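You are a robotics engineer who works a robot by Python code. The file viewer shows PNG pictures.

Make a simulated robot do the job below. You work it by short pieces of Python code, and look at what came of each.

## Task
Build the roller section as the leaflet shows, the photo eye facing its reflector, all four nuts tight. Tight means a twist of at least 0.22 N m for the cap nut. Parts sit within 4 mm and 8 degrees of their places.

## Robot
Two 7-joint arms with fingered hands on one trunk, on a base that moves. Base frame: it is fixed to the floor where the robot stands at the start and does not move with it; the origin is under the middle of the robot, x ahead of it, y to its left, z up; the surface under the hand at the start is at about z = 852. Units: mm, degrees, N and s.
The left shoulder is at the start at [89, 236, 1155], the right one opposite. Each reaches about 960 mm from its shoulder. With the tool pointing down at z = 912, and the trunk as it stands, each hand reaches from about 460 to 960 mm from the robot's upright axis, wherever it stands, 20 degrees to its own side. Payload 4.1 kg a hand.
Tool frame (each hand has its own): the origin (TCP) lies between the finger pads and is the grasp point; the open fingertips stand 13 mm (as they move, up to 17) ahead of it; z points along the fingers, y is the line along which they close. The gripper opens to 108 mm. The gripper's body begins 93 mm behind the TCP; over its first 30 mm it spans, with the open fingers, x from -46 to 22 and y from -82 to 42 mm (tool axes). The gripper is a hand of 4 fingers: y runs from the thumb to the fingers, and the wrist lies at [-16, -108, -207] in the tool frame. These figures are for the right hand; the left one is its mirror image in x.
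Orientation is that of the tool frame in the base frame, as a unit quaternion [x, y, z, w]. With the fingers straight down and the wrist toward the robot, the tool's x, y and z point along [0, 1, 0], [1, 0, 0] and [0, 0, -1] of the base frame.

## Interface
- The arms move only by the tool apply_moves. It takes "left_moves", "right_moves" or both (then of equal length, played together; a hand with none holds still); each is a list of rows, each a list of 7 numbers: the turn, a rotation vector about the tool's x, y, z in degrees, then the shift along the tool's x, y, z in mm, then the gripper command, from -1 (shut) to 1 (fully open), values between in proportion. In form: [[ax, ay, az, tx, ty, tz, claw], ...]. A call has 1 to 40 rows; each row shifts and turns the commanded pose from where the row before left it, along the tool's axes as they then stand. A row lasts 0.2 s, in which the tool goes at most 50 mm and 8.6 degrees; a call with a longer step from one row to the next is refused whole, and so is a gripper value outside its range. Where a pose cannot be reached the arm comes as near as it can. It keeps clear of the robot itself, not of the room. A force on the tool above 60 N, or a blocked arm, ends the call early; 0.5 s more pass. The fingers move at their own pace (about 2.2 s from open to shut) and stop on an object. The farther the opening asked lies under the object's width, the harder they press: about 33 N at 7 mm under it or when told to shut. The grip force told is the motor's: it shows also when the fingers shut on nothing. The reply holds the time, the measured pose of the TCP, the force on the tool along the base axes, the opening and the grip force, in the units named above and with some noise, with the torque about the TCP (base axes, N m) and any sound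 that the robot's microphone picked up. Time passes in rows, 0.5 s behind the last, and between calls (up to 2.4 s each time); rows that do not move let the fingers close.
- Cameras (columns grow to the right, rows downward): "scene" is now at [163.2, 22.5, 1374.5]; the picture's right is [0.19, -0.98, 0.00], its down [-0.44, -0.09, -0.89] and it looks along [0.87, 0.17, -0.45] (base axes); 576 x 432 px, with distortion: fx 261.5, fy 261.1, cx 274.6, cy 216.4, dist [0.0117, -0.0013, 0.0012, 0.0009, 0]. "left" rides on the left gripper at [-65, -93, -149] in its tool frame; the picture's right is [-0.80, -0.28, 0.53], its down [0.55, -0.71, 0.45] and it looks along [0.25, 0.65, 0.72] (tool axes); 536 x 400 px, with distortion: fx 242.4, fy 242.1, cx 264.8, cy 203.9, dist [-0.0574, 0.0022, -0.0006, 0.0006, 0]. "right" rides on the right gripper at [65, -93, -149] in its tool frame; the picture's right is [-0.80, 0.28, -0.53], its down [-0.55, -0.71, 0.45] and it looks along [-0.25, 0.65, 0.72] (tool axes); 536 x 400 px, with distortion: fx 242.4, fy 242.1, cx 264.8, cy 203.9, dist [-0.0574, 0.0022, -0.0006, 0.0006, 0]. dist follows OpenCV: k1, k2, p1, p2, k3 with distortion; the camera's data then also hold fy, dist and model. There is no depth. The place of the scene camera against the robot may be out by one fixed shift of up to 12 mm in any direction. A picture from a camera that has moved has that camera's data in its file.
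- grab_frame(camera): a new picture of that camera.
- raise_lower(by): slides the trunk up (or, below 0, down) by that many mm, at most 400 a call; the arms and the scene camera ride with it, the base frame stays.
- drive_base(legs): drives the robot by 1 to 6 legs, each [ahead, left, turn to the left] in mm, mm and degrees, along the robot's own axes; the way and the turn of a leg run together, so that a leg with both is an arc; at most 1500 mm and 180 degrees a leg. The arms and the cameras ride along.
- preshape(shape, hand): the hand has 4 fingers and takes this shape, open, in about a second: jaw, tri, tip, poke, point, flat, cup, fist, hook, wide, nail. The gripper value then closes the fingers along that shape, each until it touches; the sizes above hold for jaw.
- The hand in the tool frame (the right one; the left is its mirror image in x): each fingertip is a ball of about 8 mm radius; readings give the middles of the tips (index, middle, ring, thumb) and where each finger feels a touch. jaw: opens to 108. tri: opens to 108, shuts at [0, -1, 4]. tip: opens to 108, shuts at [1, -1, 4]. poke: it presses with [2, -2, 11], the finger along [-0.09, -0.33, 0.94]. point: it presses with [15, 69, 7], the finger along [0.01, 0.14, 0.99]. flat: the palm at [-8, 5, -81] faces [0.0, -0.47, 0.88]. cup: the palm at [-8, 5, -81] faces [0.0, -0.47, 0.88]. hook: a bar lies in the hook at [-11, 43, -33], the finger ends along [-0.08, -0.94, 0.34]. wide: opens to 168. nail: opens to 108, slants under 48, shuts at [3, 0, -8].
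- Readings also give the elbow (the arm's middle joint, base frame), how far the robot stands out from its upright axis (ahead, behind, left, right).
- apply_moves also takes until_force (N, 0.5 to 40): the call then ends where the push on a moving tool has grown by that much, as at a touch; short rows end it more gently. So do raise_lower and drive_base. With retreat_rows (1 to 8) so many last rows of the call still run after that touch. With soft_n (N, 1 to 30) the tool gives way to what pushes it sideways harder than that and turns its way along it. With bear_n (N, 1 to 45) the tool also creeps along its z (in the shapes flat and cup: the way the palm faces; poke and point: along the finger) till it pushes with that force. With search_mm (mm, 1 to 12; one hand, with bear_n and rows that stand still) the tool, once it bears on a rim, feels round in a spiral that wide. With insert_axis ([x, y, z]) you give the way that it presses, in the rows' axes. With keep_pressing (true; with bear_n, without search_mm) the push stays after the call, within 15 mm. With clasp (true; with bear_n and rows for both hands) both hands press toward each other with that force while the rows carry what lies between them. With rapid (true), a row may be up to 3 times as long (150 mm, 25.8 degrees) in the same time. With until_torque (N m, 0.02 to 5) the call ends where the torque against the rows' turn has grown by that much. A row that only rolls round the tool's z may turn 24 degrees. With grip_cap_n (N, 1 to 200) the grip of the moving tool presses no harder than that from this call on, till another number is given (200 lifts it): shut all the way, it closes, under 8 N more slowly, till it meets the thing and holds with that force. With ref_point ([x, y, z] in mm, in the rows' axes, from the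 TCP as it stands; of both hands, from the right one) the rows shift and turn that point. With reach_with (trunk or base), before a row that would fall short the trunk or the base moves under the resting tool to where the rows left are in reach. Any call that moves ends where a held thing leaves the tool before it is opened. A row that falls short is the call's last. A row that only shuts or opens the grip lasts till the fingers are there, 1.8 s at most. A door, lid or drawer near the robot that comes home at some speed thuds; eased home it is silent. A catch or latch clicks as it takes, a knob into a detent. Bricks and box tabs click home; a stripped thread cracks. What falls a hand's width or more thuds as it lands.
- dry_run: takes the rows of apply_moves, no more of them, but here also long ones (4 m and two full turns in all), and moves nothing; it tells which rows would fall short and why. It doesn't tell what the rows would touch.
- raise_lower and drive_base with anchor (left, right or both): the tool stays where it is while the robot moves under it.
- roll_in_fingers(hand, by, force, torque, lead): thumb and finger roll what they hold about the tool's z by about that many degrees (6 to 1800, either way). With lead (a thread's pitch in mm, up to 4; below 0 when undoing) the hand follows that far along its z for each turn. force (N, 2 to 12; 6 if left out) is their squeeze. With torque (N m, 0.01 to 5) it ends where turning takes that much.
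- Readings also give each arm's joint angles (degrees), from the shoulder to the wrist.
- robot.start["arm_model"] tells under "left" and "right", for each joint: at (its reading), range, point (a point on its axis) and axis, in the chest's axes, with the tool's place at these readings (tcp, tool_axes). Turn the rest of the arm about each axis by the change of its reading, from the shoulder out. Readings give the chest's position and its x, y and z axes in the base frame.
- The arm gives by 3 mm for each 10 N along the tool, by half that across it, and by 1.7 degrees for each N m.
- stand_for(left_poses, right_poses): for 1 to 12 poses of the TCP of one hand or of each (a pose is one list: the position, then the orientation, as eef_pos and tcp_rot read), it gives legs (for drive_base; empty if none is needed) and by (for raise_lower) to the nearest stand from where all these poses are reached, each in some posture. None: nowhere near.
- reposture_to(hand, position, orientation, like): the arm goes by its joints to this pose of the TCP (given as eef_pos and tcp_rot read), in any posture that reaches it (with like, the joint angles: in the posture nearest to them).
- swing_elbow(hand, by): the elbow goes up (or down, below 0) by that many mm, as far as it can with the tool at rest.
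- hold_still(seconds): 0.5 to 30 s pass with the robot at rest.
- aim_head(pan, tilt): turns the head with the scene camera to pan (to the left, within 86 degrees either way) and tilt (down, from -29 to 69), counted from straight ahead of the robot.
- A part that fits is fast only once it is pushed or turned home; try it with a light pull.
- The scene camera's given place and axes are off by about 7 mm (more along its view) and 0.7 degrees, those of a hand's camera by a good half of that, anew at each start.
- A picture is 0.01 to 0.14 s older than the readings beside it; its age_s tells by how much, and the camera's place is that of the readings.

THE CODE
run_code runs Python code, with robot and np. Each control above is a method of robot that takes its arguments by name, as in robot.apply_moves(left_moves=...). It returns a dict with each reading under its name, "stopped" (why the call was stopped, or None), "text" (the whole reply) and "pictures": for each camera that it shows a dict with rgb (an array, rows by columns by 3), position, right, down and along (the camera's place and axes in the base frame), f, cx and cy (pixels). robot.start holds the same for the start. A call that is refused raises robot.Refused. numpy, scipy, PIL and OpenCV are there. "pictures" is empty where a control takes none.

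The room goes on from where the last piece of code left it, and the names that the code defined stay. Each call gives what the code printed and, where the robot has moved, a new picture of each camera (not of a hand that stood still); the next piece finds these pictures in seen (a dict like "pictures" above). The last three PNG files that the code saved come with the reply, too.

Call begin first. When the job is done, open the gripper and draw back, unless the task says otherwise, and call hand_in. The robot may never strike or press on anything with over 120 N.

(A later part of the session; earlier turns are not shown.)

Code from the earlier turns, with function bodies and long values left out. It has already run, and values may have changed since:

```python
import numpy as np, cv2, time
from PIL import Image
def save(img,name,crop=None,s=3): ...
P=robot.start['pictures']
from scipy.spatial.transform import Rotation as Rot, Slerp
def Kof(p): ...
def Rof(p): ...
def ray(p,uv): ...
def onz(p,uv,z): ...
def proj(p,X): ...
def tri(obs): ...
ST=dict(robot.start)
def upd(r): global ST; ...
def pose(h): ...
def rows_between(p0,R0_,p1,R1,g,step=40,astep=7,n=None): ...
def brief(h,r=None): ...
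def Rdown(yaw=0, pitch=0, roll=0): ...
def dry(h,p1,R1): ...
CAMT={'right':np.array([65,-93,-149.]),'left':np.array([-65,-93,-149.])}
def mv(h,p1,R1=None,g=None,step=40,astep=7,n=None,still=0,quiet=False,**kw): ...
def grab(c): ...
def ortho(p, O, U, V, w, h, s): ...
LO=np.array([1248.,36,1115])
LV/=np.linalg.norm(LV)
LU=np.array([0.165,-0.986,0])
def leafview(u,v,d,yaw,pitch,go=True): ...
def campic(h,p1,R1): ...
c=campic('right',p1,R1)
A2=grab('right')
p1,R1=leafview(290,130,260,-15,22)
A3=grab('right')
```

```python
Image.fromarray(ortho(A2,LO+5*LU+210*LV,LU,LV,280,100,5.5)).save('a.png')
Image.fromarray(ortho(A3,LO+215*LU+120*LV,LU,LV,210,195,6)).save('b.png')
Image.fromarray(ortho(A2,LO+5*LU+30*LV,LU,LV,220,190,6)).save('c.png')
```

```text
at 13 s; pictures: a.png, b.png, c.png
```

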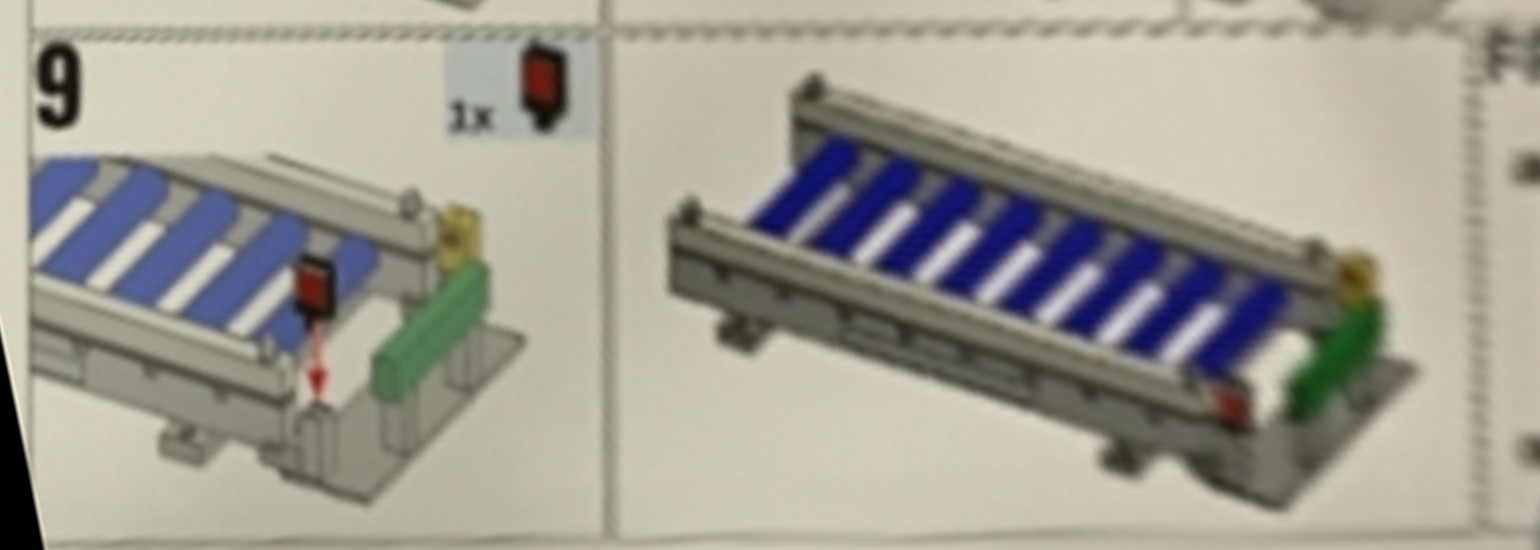

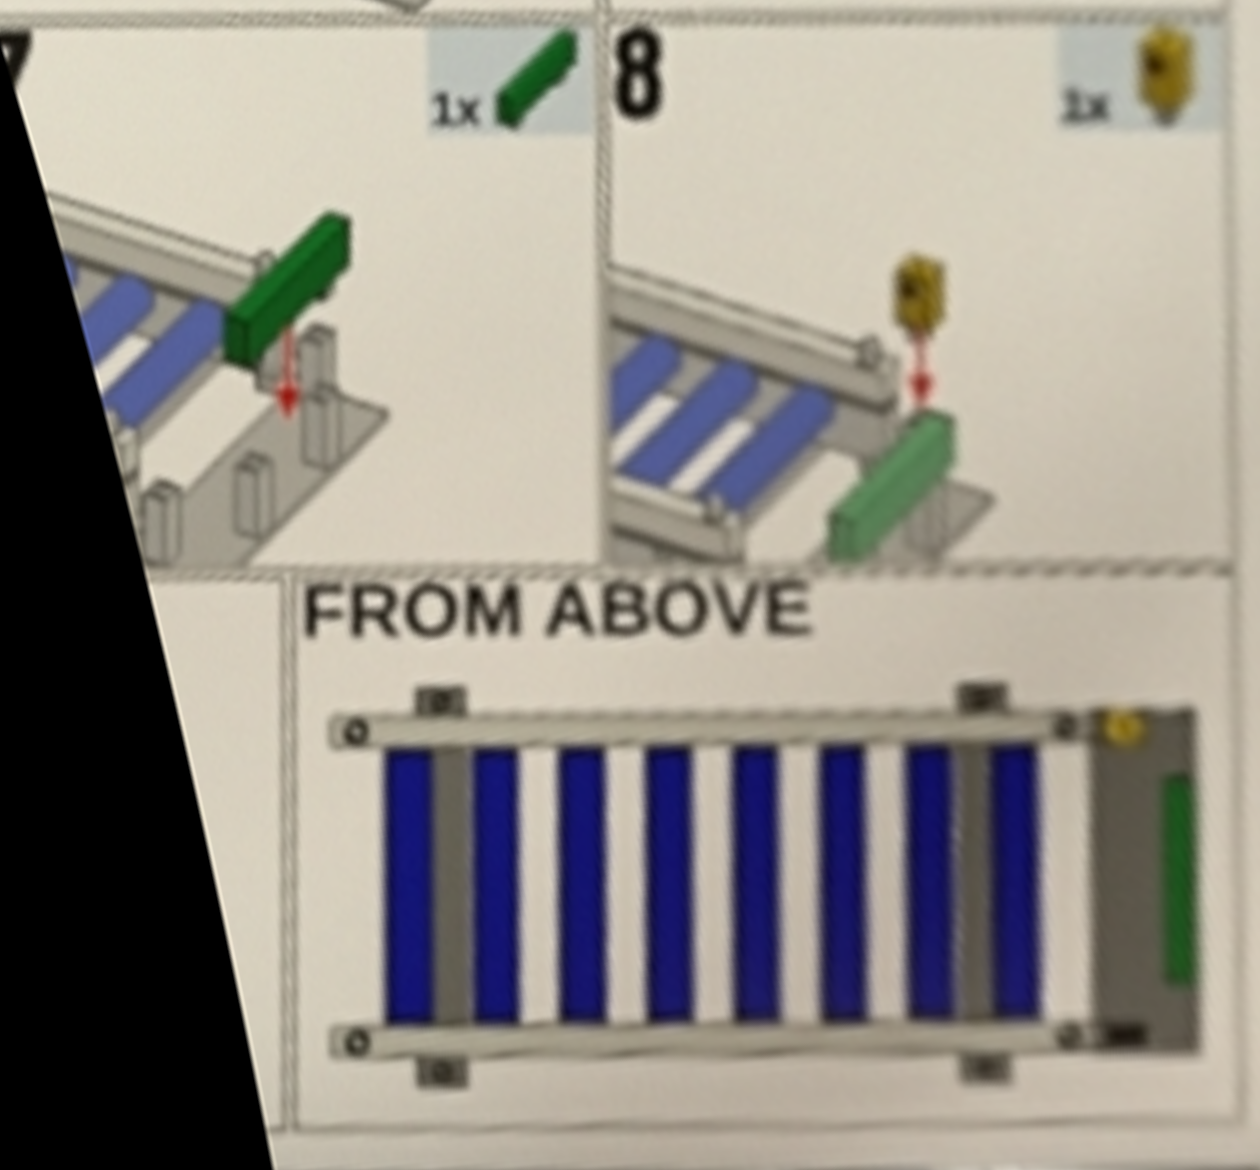

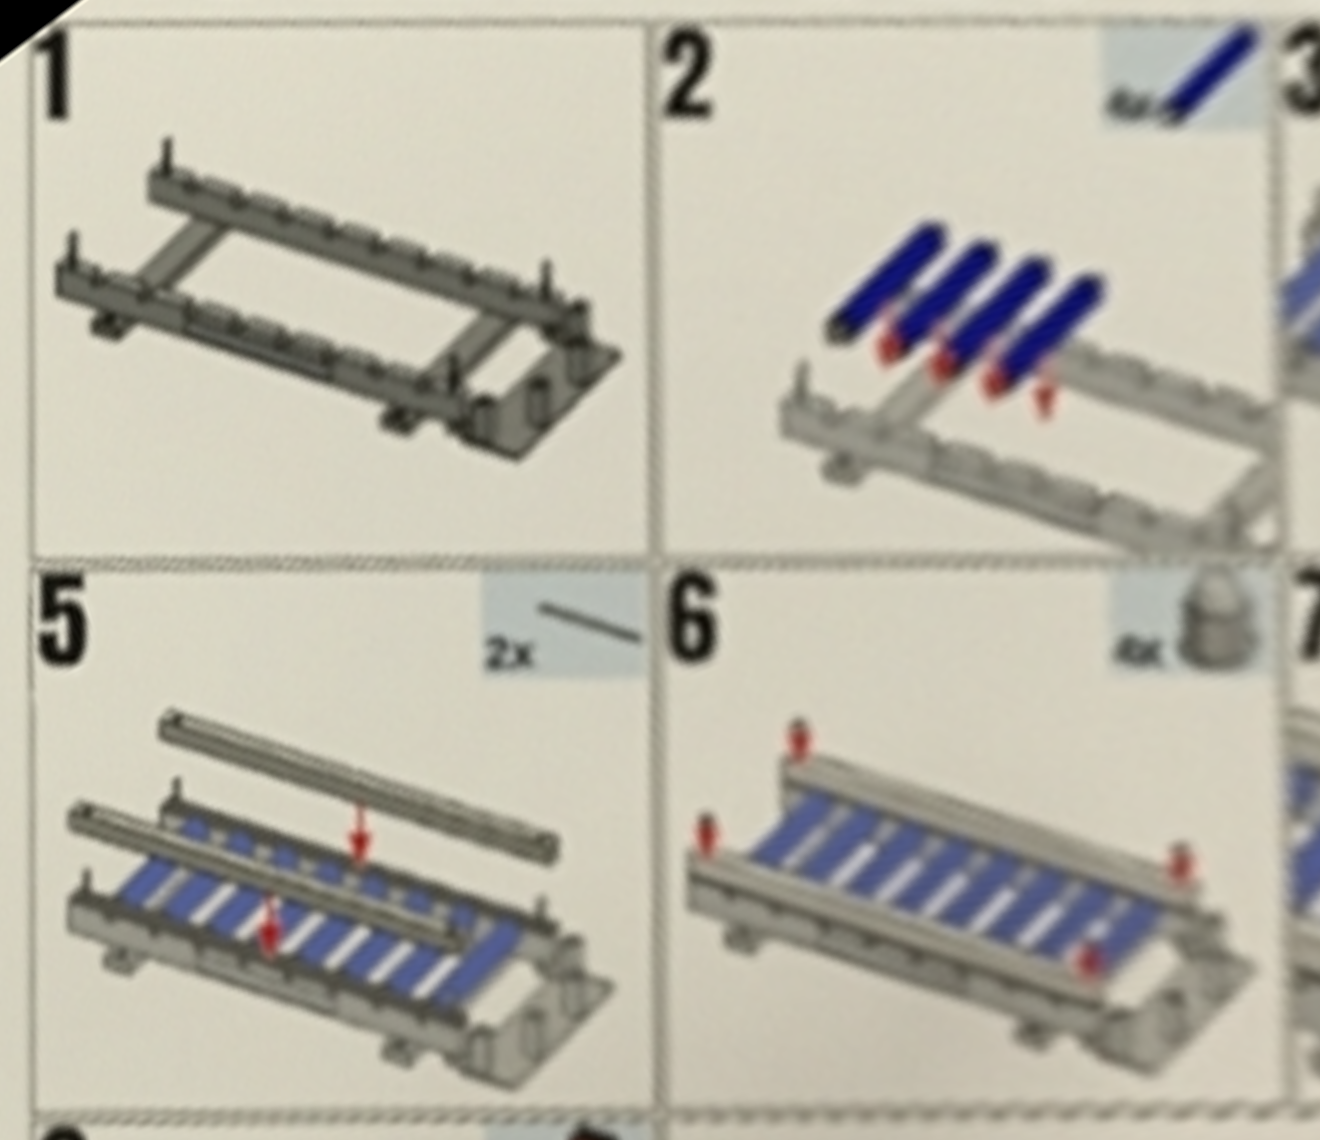

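```python
TH=9.0
def W(u,v,z): 
    c,s=np.cos(np.radians(TH)),np.sin(np.radians(TH)); return np.array([c*u-s*v,s*u+c*v,z],float)
def Wi(X):
    c,s=np.cos(np.radians(TH)),np.sin(np.radians(TH)); X=np.array(X,float); return np.stack([c*X[...,0]+s*X[...,1],-s*X[...,0]+c*X[...,1],X[...,2]],-1)
IM={}
def snap(h,name):
    p=grab(h); p=dict(p); p['cam']=h
    if h!='scene': p['tp'],p['tR']=pose(h)
    p['base']=list(ST['robot x, y, heading'])
    IM[name]=p; return p
def top(p,u0,u1,v0,v1,z,s,grid=50):
    # top view: up = +u, left = +v
    im=ortho(p,W(u1,v1,z),W(0,-1,0),W(-1,0,0),v1-v0,u1-u0,s).copy()
    if grid:
        for u in range(int(np.ceil(u0/grid))*grid,int(u1)+1,grid):
            y=int(round((u1-u)*s)); cv2.line(im,(0,y),(12,y),(255,255,0),1); cv2.putText(im,str(u),(14,y+4),0,0.45,(255,0,255),1)
            for v in range(int(np.ceil(v0/grid))*grid,int(v1)+1,grid):
                cv2.drawMarker(im,(int(round((v1-v)*s)),y),(0,255,0),cv2.MARKER_CROSS,6,1)
        for v in range(int(np.ceil(v0/grid))*grid,int(v1)+1,grid):
            x=int(round((v1-v)*s)); cv2.line(im,(x,0),(x,12),(255,255,0),1); cv2.putText(im,str(v),(x-14,26),0,0.45,(255,0,255),1)
    return im
def out(im,n='a.png'): Image.fromarray(im).save(n)
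mv('right',W(850,-560,1080),Rdown(TH,0))
mv('right',W(700,-560,1060),Rdown(TH,0),still=1); snap('right','r1')
mv('right',W(720,-400,1060),Rdown(TH,0),still=1); snap('right','r2')
save(IM['r1'],'a.png',None,2.5);save(IM['r2'],'b.png',None,2.5)
```

```text
right t 15.1 p [ 934.8 -419.7 1076.5] x [-0.12, 0.993, -0.004] z [0.026, -0.001, -1.0] F [-0.2, -0.3, -0.8] T [-0.02, 0.02, -0.01] gap 107.7 gf 0.0 stop None
right t 16.6 p [ 777.1 -443.  1059.9] x [-0.15, 0.989, -0.003] z [0.003, -0.003, -1.0] F [-0.4, -0.4, 0.6] T [0.0, -0.03, -0.02] gap 107.7 gf 0.0 stop None
right t 18.9 p [ 774.8 -283.3 1060.4] x [-0.161, 0.987, -0.002] z [0.002, -0.001, -1.0] F [-0.5, 0.0, -1.1] T [-0.01, 0.01, -0.01] gap 107.7 gf 0.1 stop None
at 19 s; pictures: scene, right, a.png, b.png
```

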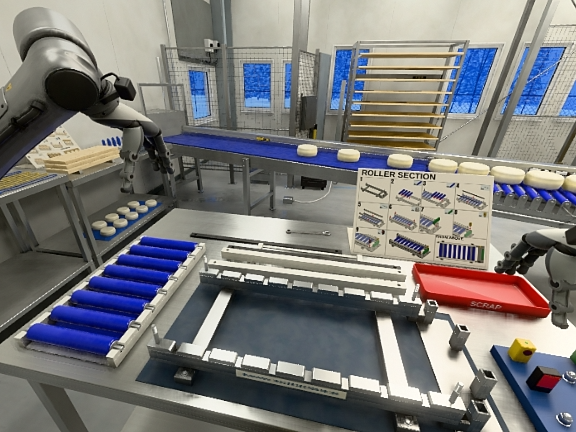

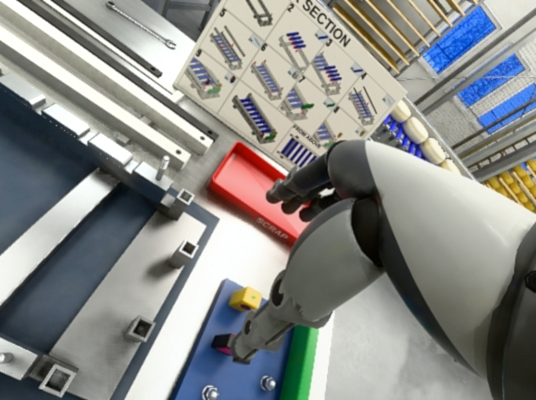

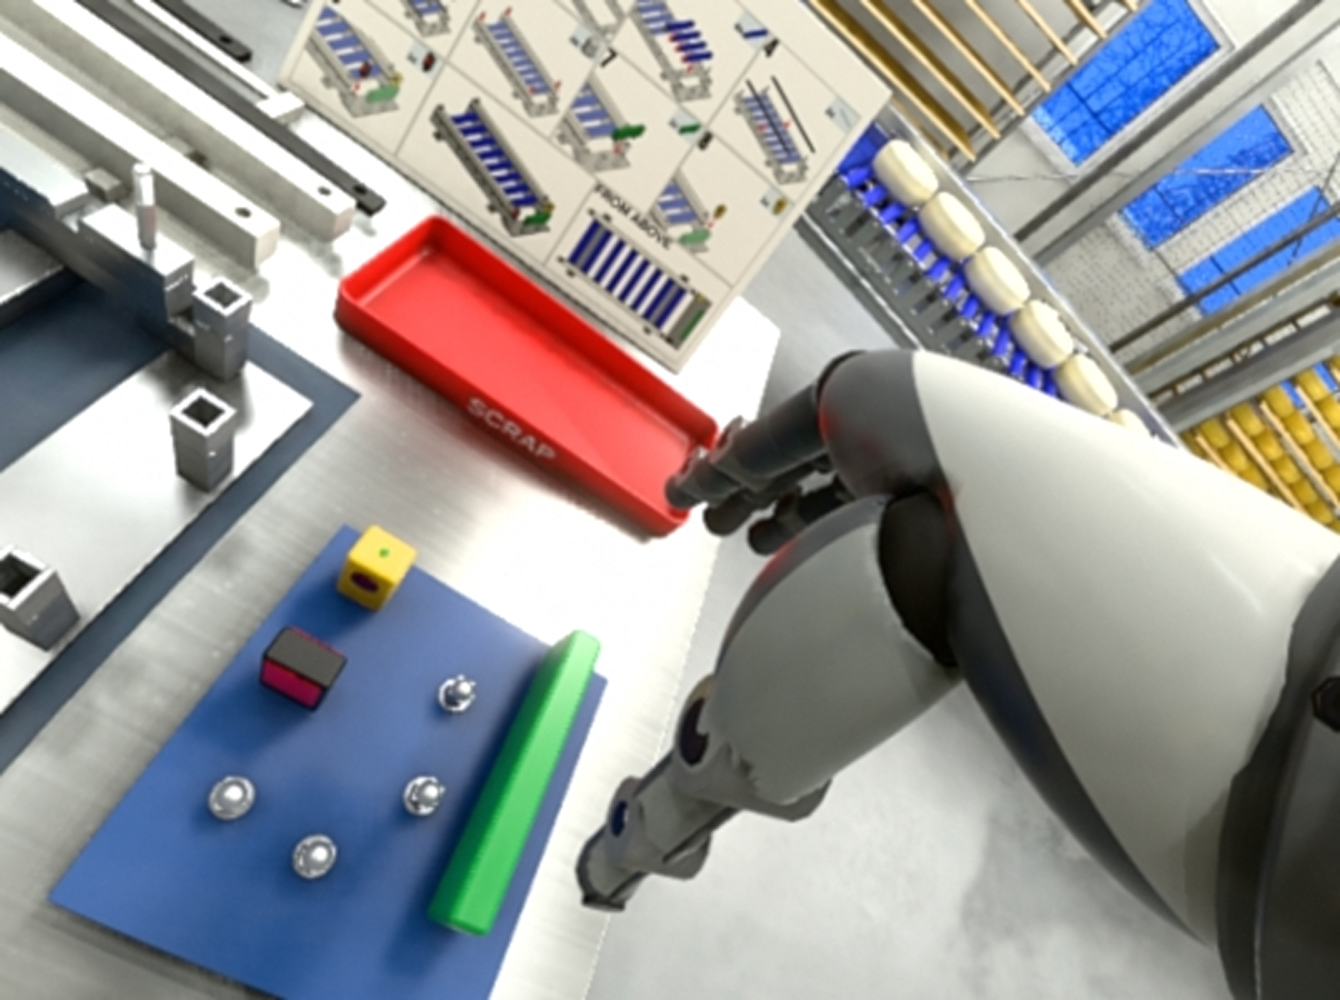

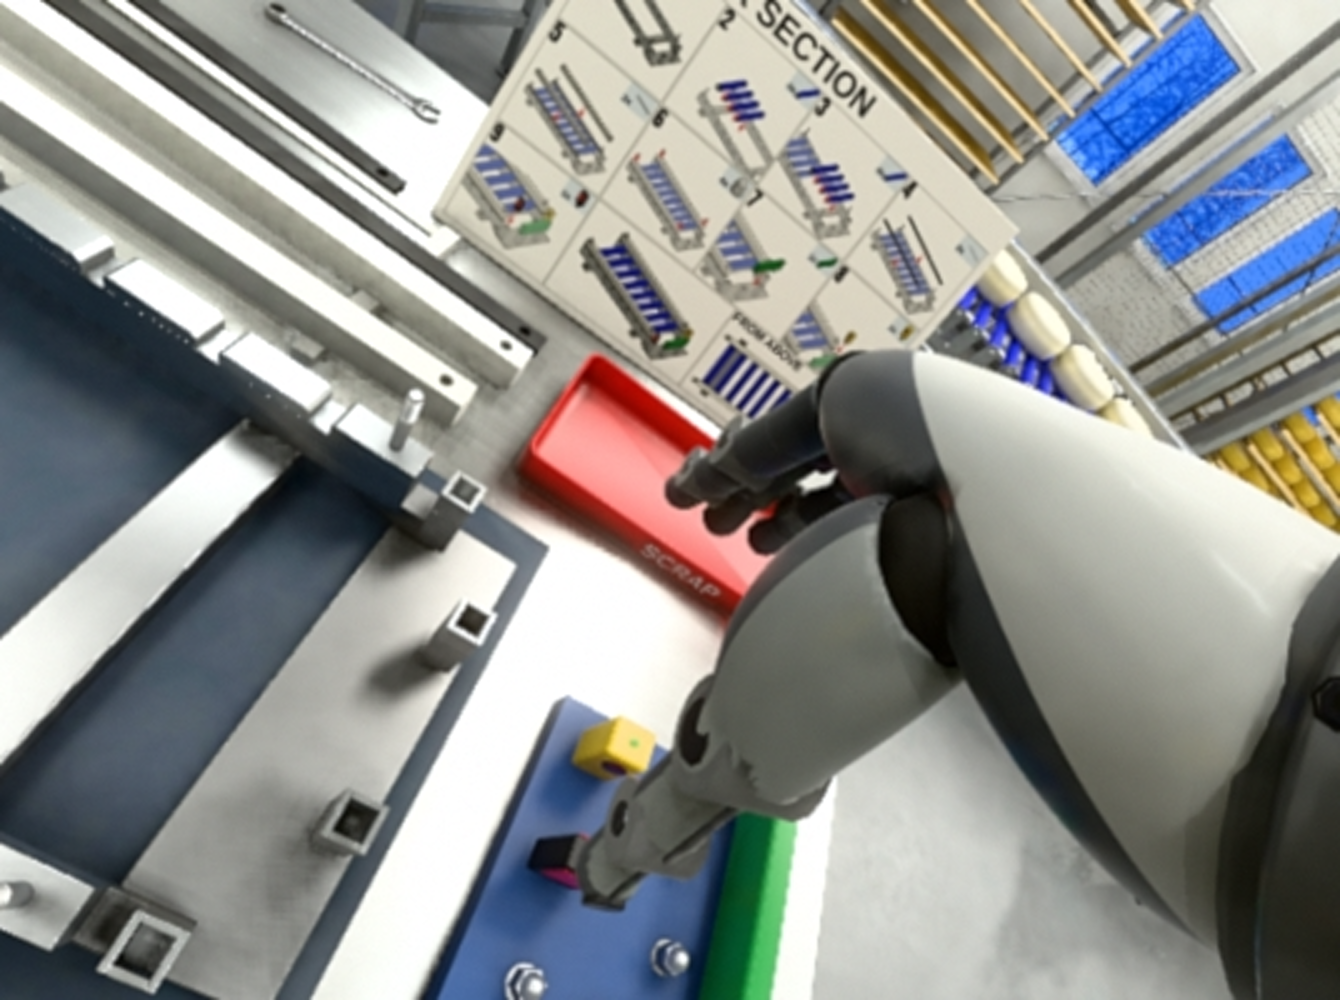

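```python
mv('right',W(660,-250,1060),Rdown(TH,0),still=1); snap('right','r3')
mv('right',W(860,-300,1060),Rdown(TH,0),still=1); snap('right','r4')
mv('right',W(1000,-260,1060),Rdown(TH,0),still=1); snap('right','r5')
save(IM['r3'],'a.png',None,2.5);save(IM['r4'],'b.png',None,2.5);save(IM['r5'],'c.png',None,2.5)
```

```text
right t 20.6 p [ 690.1 -143.  1063.9] x [-0.155, 0.988, 0.005] z [-0.007, 0.004, -1.0] F [0.9, 0.3, 0.0] T [0.0, 0.0, -0.01] gap 107.7 gf 0.0 stop None
right t 22.4 p [ 896.8 -161.1 1056.3] x [-0.155, 0.988, -0.002] z [0.004, -0.001, -1.0] F [-0.5, -0.1, -0.1] T [-0.01, -0.03, 0.0] gap 107.7 gf 0.0 stop None
right t 23.8 p [1027.9  -99.5 1061.4] x [-0.158, 0.987, -0.002] z [0.002, -0.001, -1.0] F [0.2, 0.0, 0.4] T [0.0, -0.01, -0.01] gap 107.7 gf 0.1 stop None
at 24 s; pictures: scene, right, a.png, b.png, c.png
```

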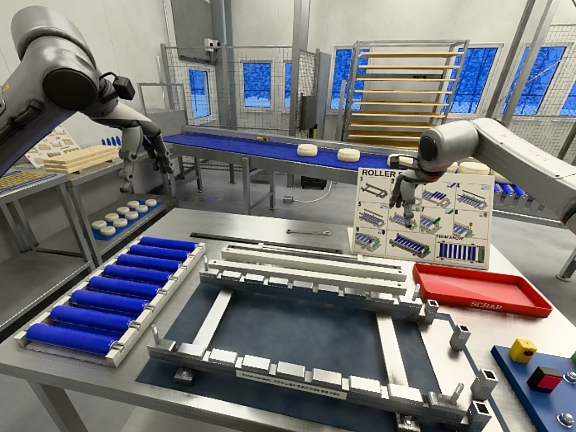

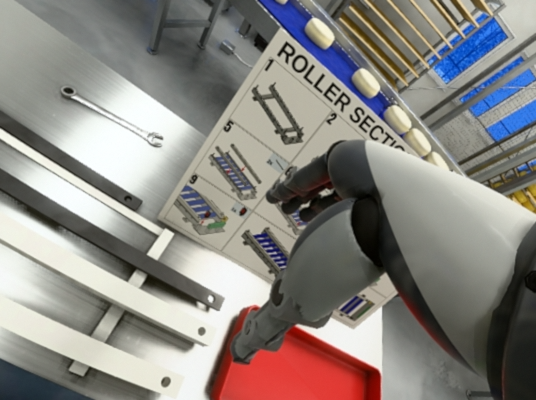

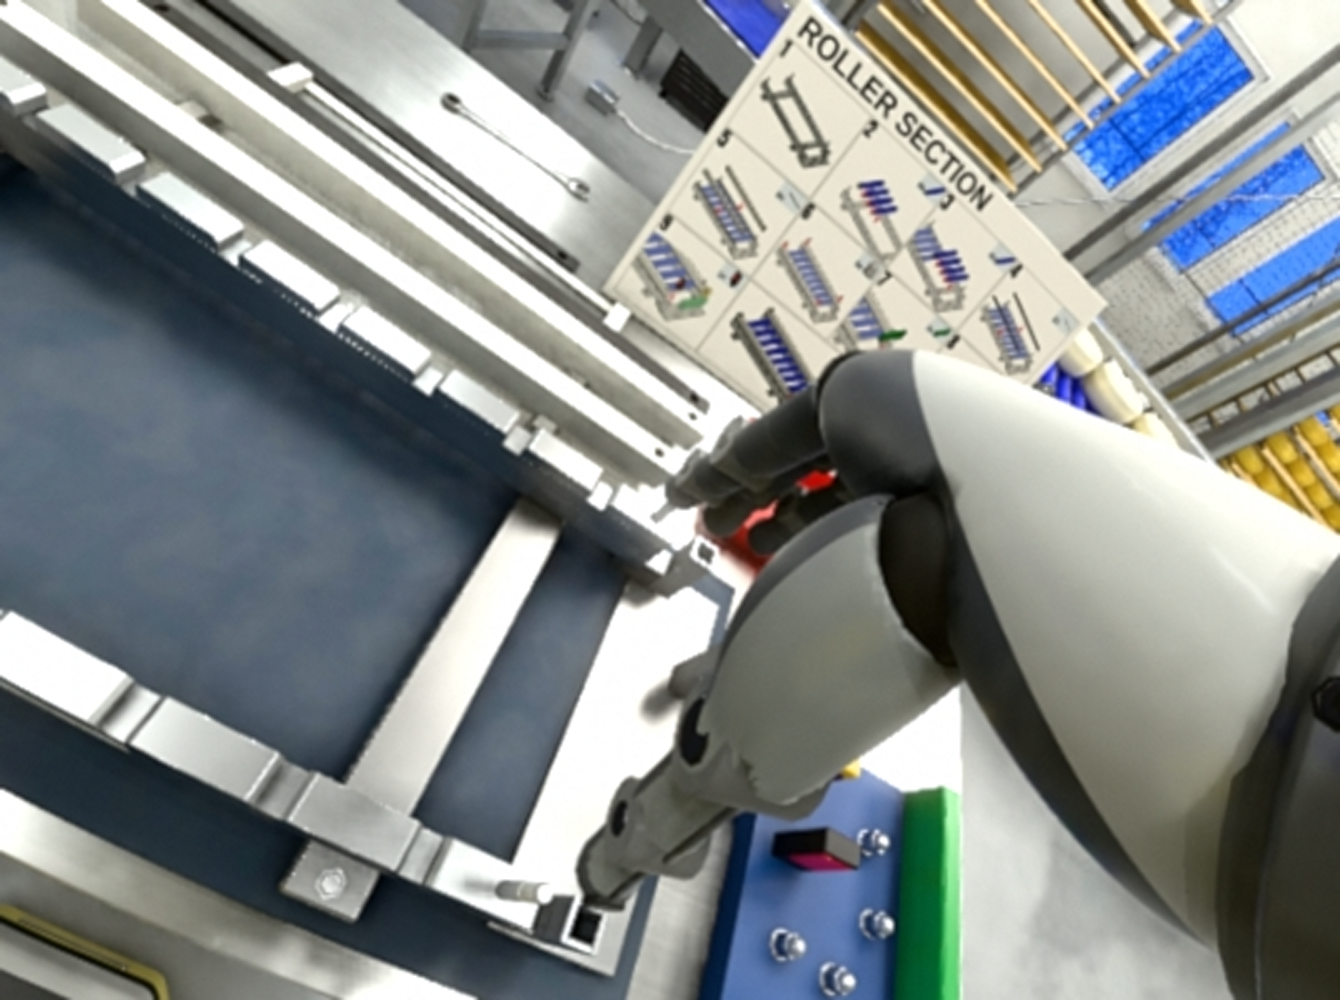

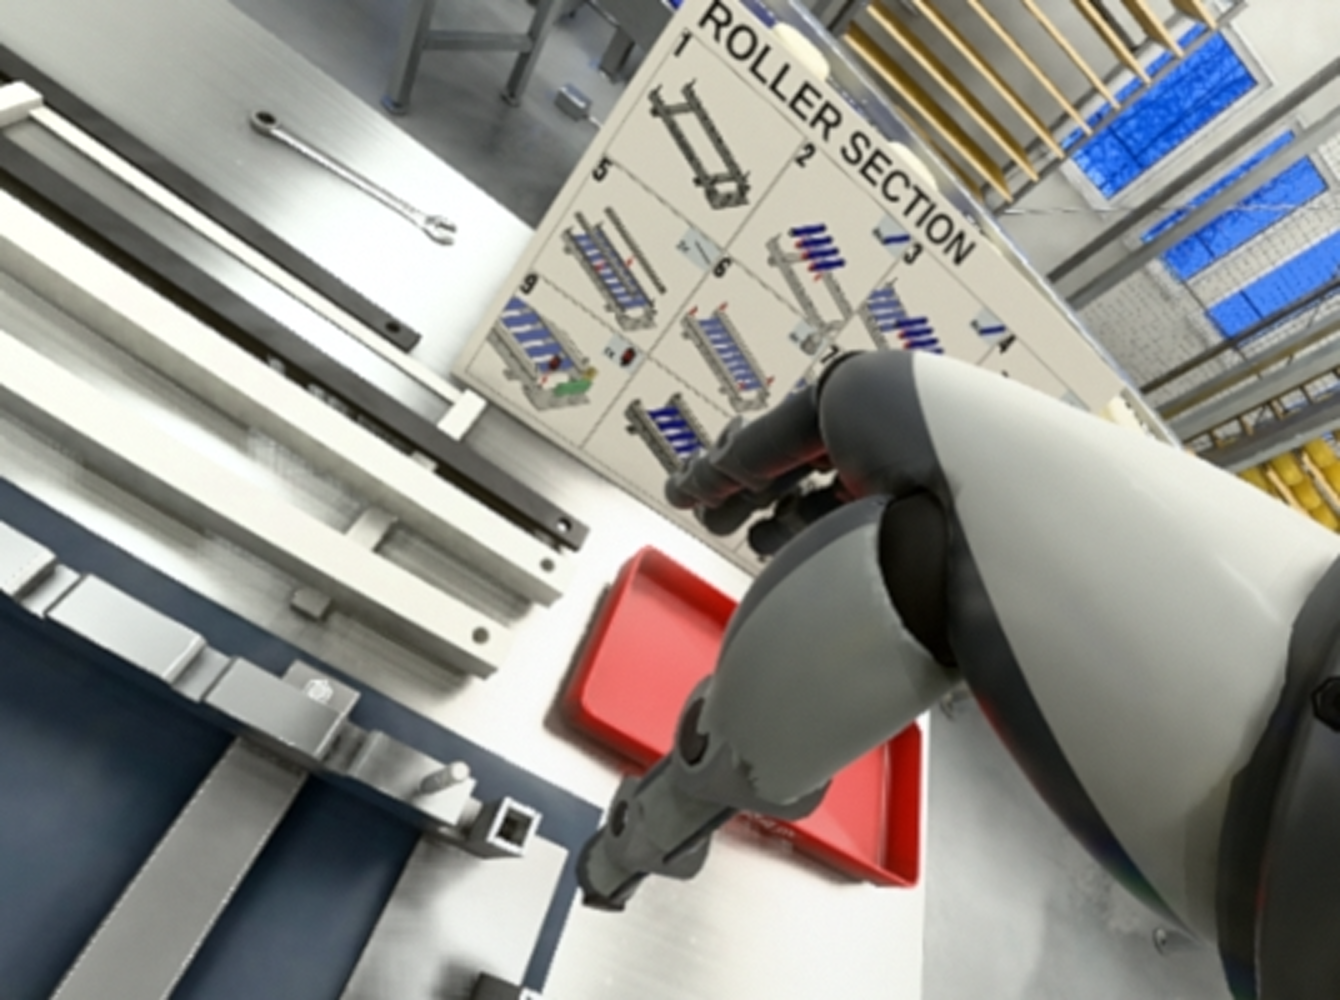

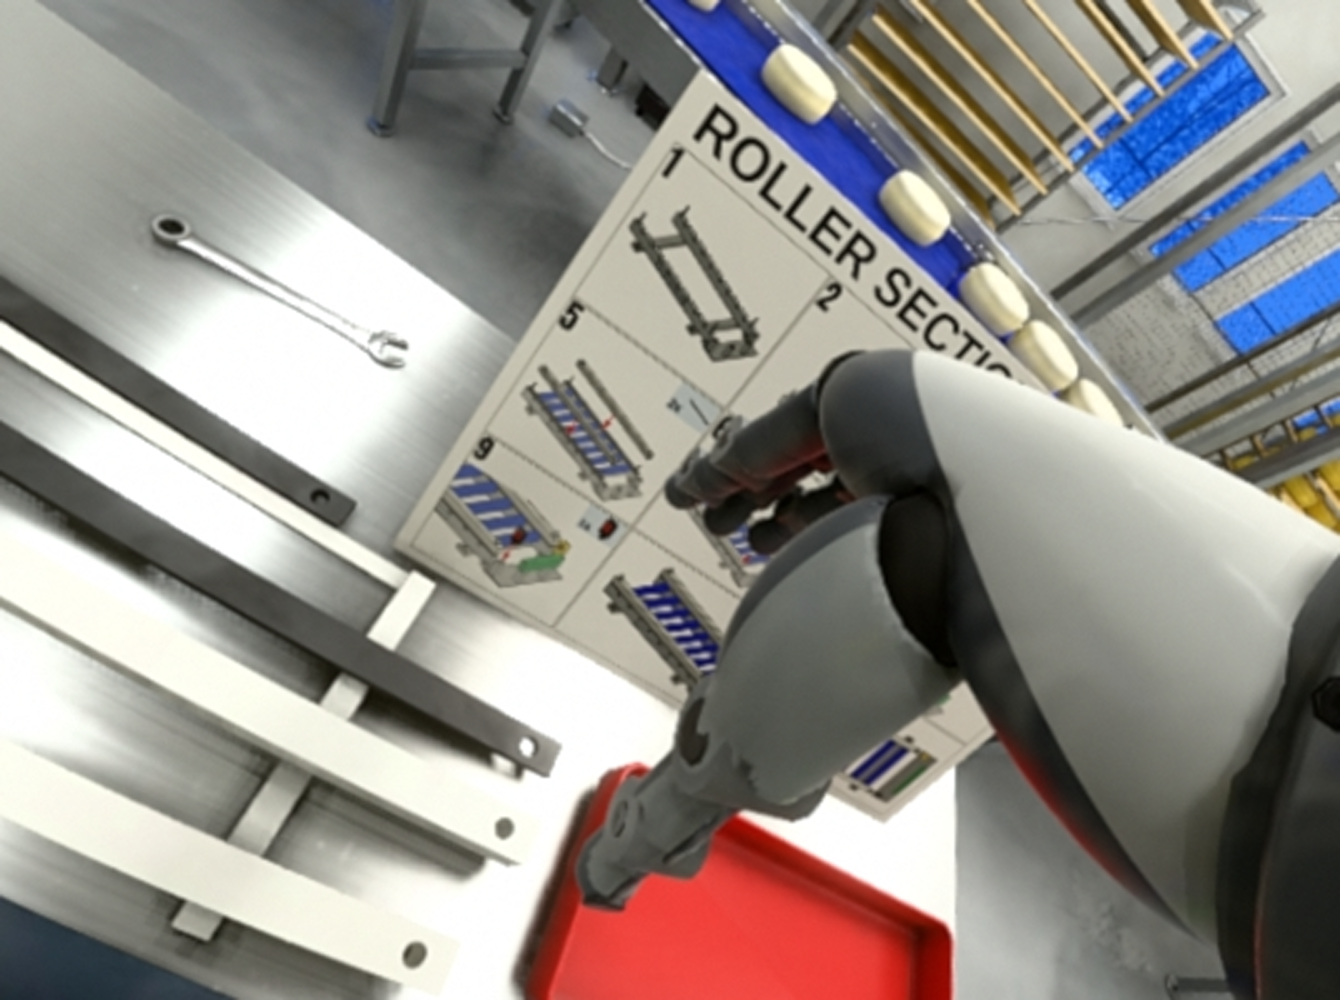

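```python
mv('right',W(750,-400,1120),Rdown(TH,0))
mv('left',W(680,620,1080),Rdown(TH,0),still=1); snap('left','l1')
mv('left',W(680,380,1060),Rdown(TH,0),still=1); snap('left','l2')
mv('left',W(900,400,1060),Rdown(TH,0),still=1); snap('left','l3')
save(IM['l1'],'a.png',None,2.5);save(IM['l2'],'b.png',None,2.5);save(IM['l3'],'c.png',None,2.5)
```

```text
right t 25.9 p [ 803.3 -278.2 1121.4] x [-0.158, 0.987, -0.0] z [0.003, 0.0, -1.0] F [0.4, -0.7, -0.4] T [0.02, 0.01, -0.03] gap 107.7 gf 0.1 stop None
left t 28.9 p [ 576.9  718.3 1082.9] x [-0.162, 0.987, -0.001] z [-0.001, -0.002, -1.0] F [-0.1, -0.2, 0.5] T [-0.03, 0.04, -0.02] gap 107.5 gf 0.1 stop None
left t 31.6 p [ 608.2  481.9 1057.8] x [-0.155, 0.988, 0.006] z [-0.003, 0.005, -1.0] F [0.1, 0.6, -0.3] T [0.0, 0.01, 0.01] gap 107.5 gf 0.1 stop None
left t 33.6 p [ 828.8  533.1 1060.1] x [-0.158, 0.987, 0.0] z [0.0, 0.0, -1.0] F [1.0, 0.4, 0.6] T [-0.02, -0.02, -0.01] gap 107.4 gf 0.1 stop None
at 34 s; pictures: scene, right, left, a.png, b.png, c.png
```

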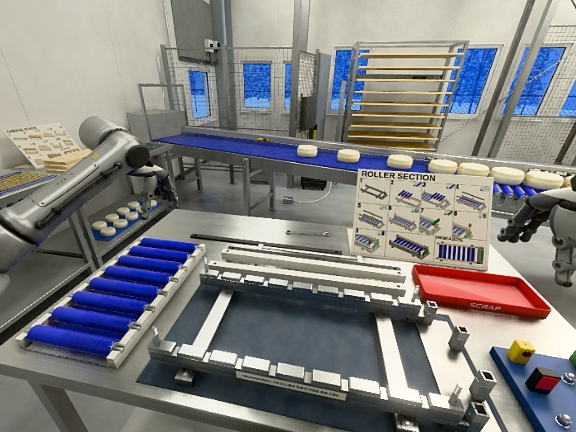

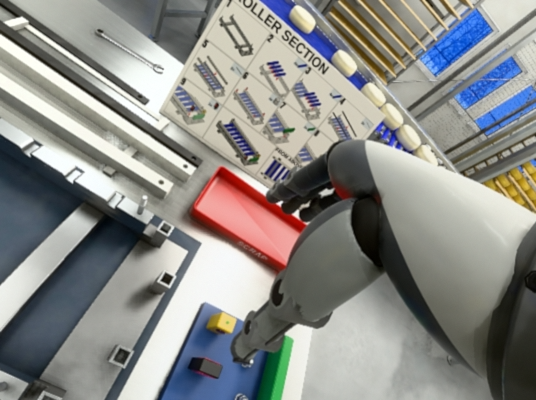

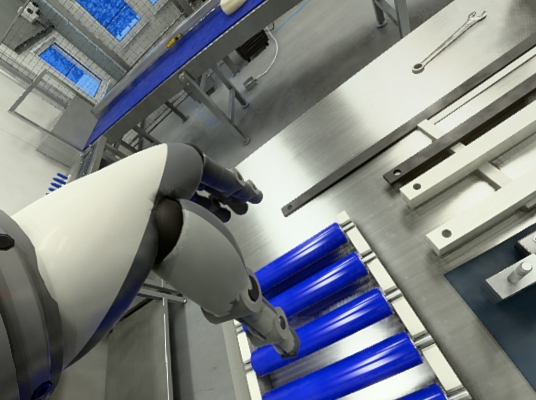

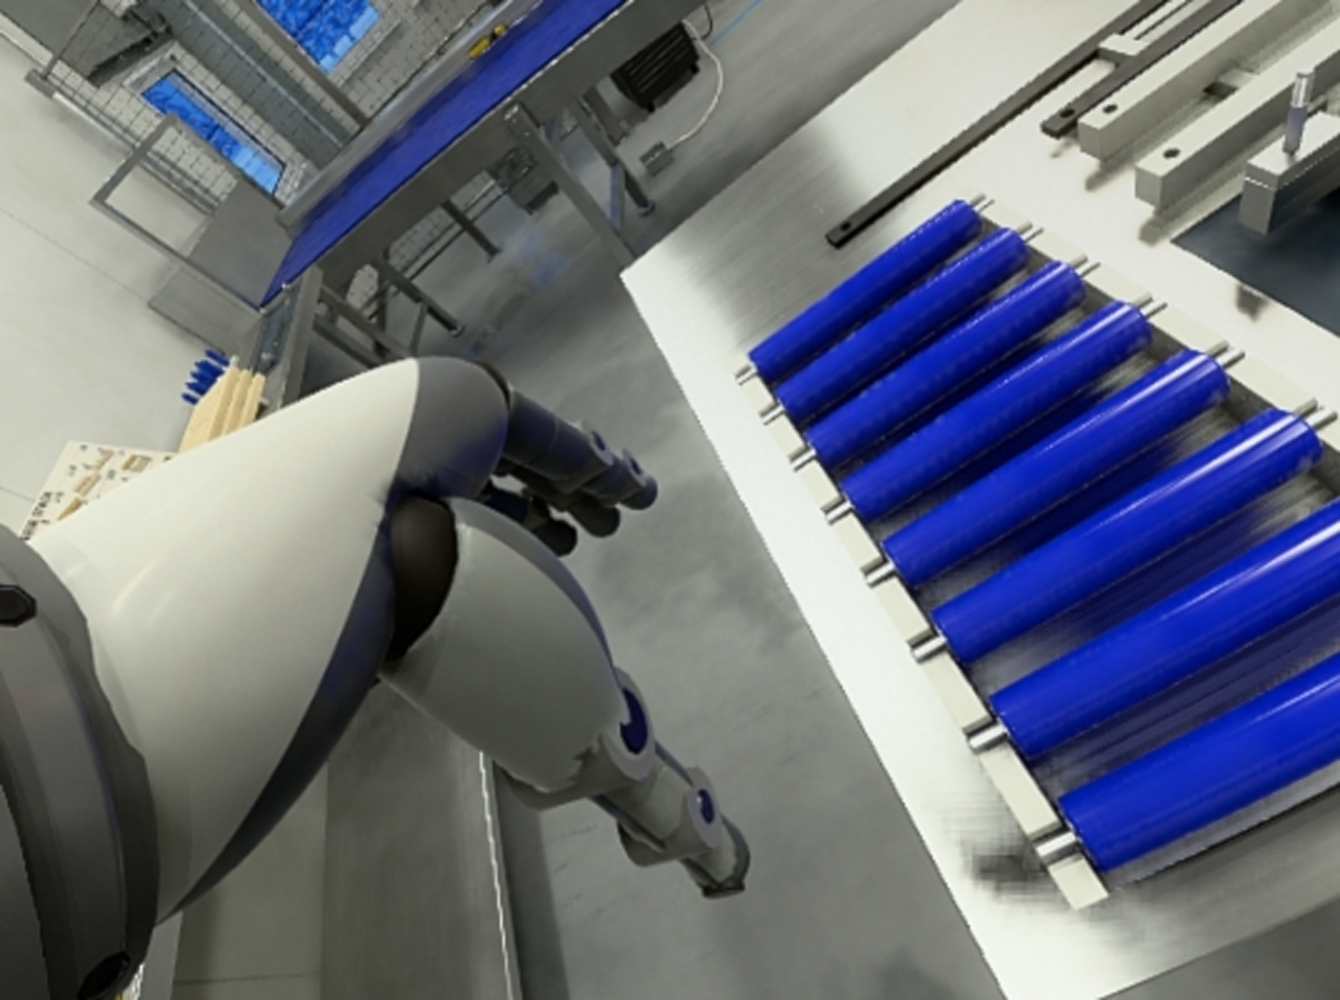

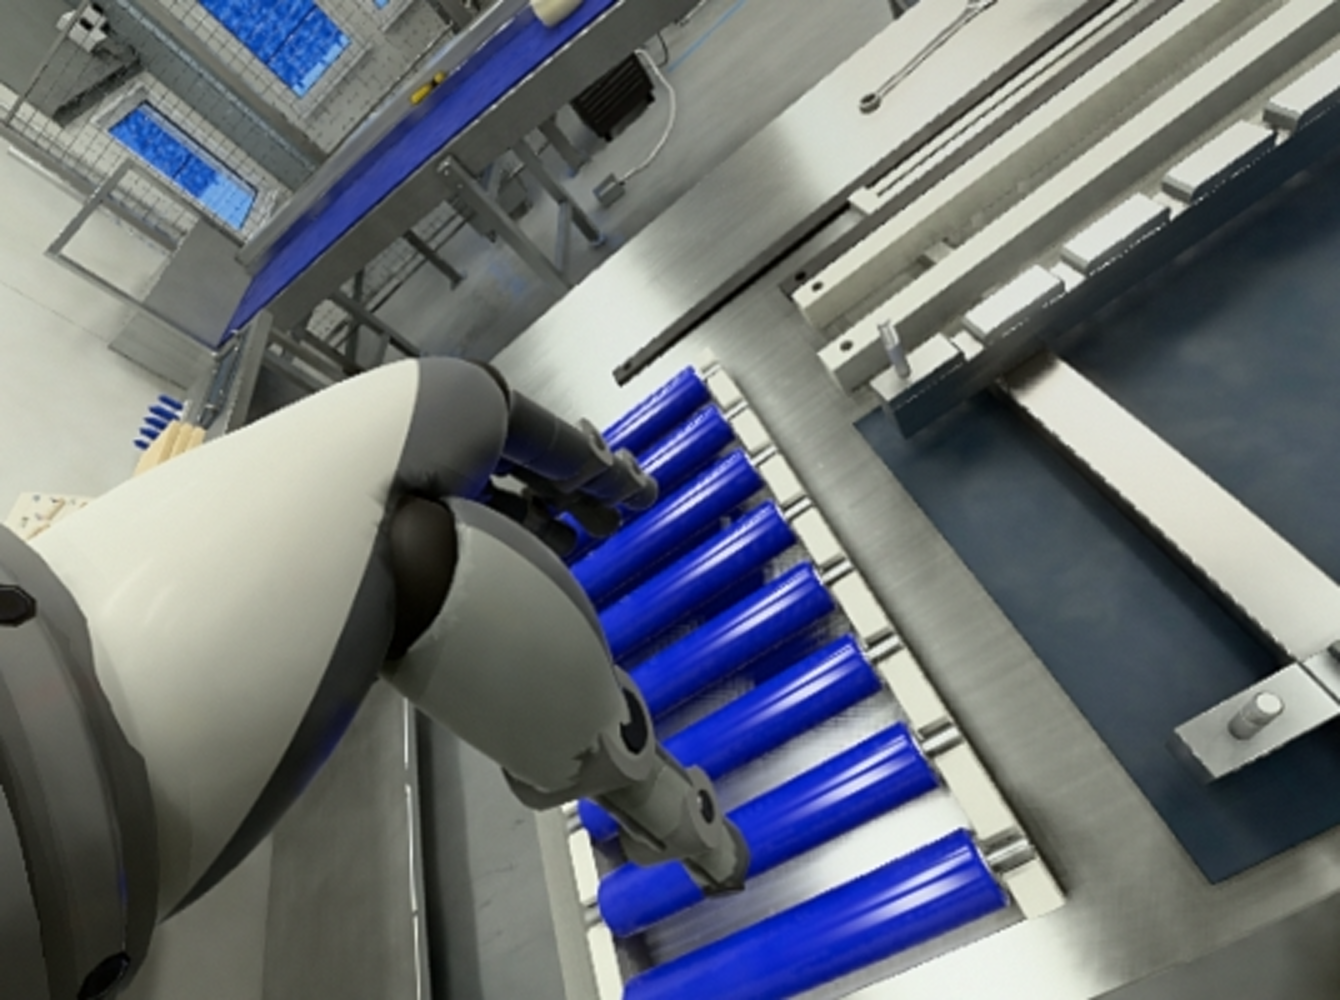

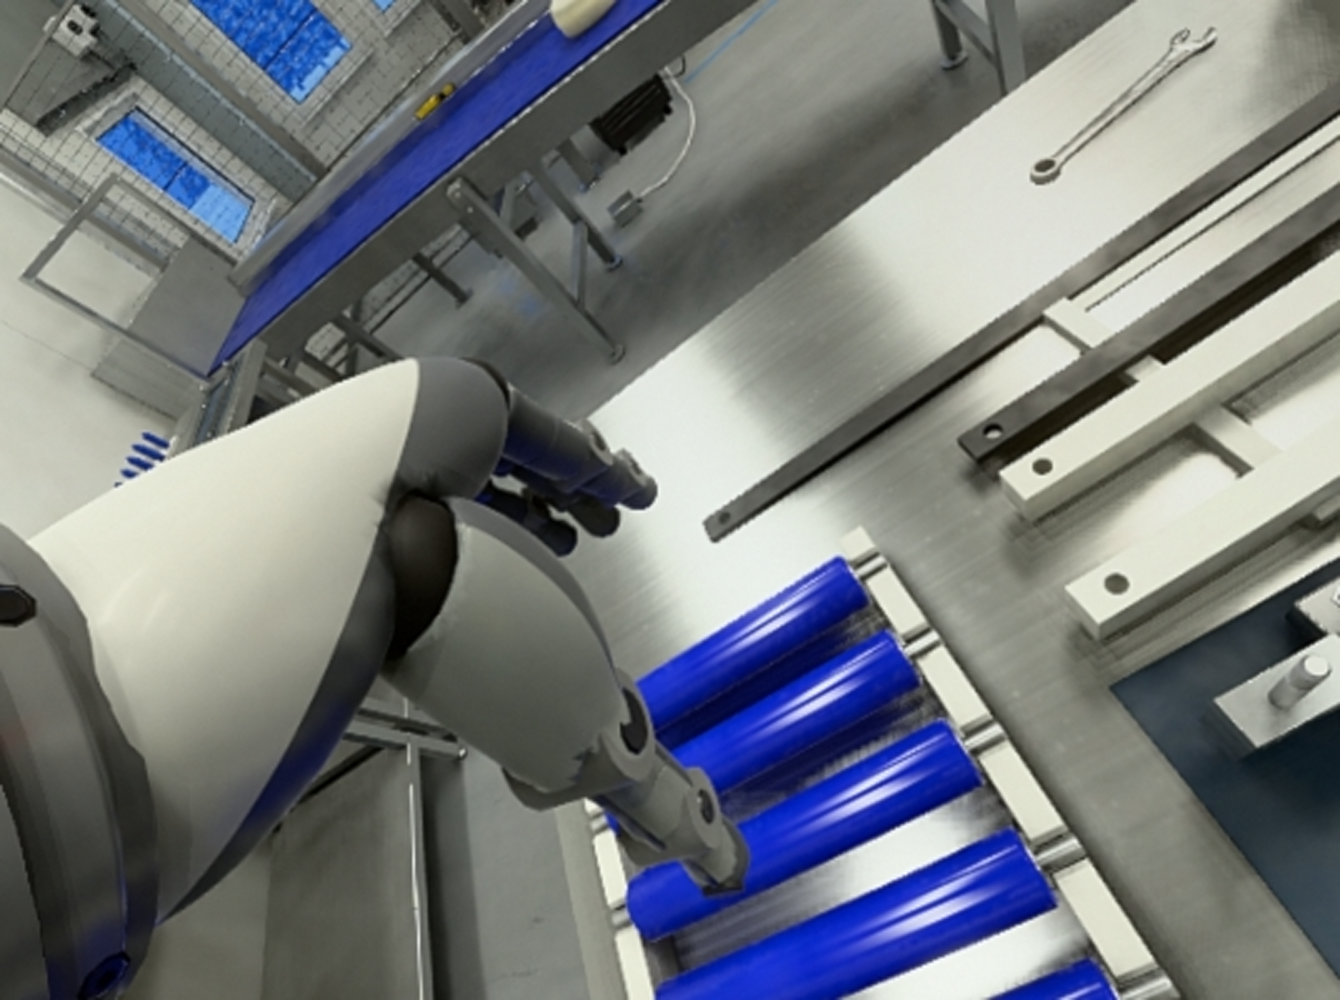

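```python
def look(h,name,p,R,**kw):
    r=mv(h,p,R,still=1,**kw); snap(h,name); print(ST[h+'_joint angles'])
    for l in r['text'].split('\n'):
        if 'short' in l or 'sound' in l or 'heard' in l: print(l)
look('left','l4',W(900,250,1060),Rdown(TH-35,0))
look('left','l5',W(780,150,1060),Rdown(TH-85,0))
look('left','l6',W(700,150,1060),Rdown(TH-45,-10))
save(IM['l4'],'a.png',None,2.5);save(IM['l5'],'b.png',None,2.5);save(IM['l6'],'c.png',None,2.5)
```

```text
left t 35.4 p [ 847.5  388.9 1059.7] x [0.447, 0.894, -0.004] z [0.004, -0.007, -1.0] F [-0.3, -0.8, -0.7] T [0.0, 0.02, 0.02] gap 107.4 gf 0.1 stop None
[60.9, 54.9, -26.2, 88.9, 75.8, -83.7, 1.3]
left t 37.6 p [ 747.4  269.8 1059.3] x [0.968, 0.25, 0.001] z [-0.001, 0.008, -1.0] F [0.0, -0.8, 0.1] T [-0.02, 0.0, -0.01] gap 107.4 gf 0.0 stop None
[59.8, 52.2, -21.9, 101.1, 101.1, -95.2, -26.5]
left t 39.3 p [ 669.4  257.6 1060.9] x [0.588, 0.809, -0.001] z [-0.138, 0.1, -0.985] F [0.0, 0.2, 0.6] T [-0.02, 0.03, 0.0] gap 107.4 gf 0.0 stop None
[57.2, 61.6, -25.7, 127.4, 86.9, -94.3, 26.4]
at 39 s; pictures: scene, left, a.png, b.png, c.png
```

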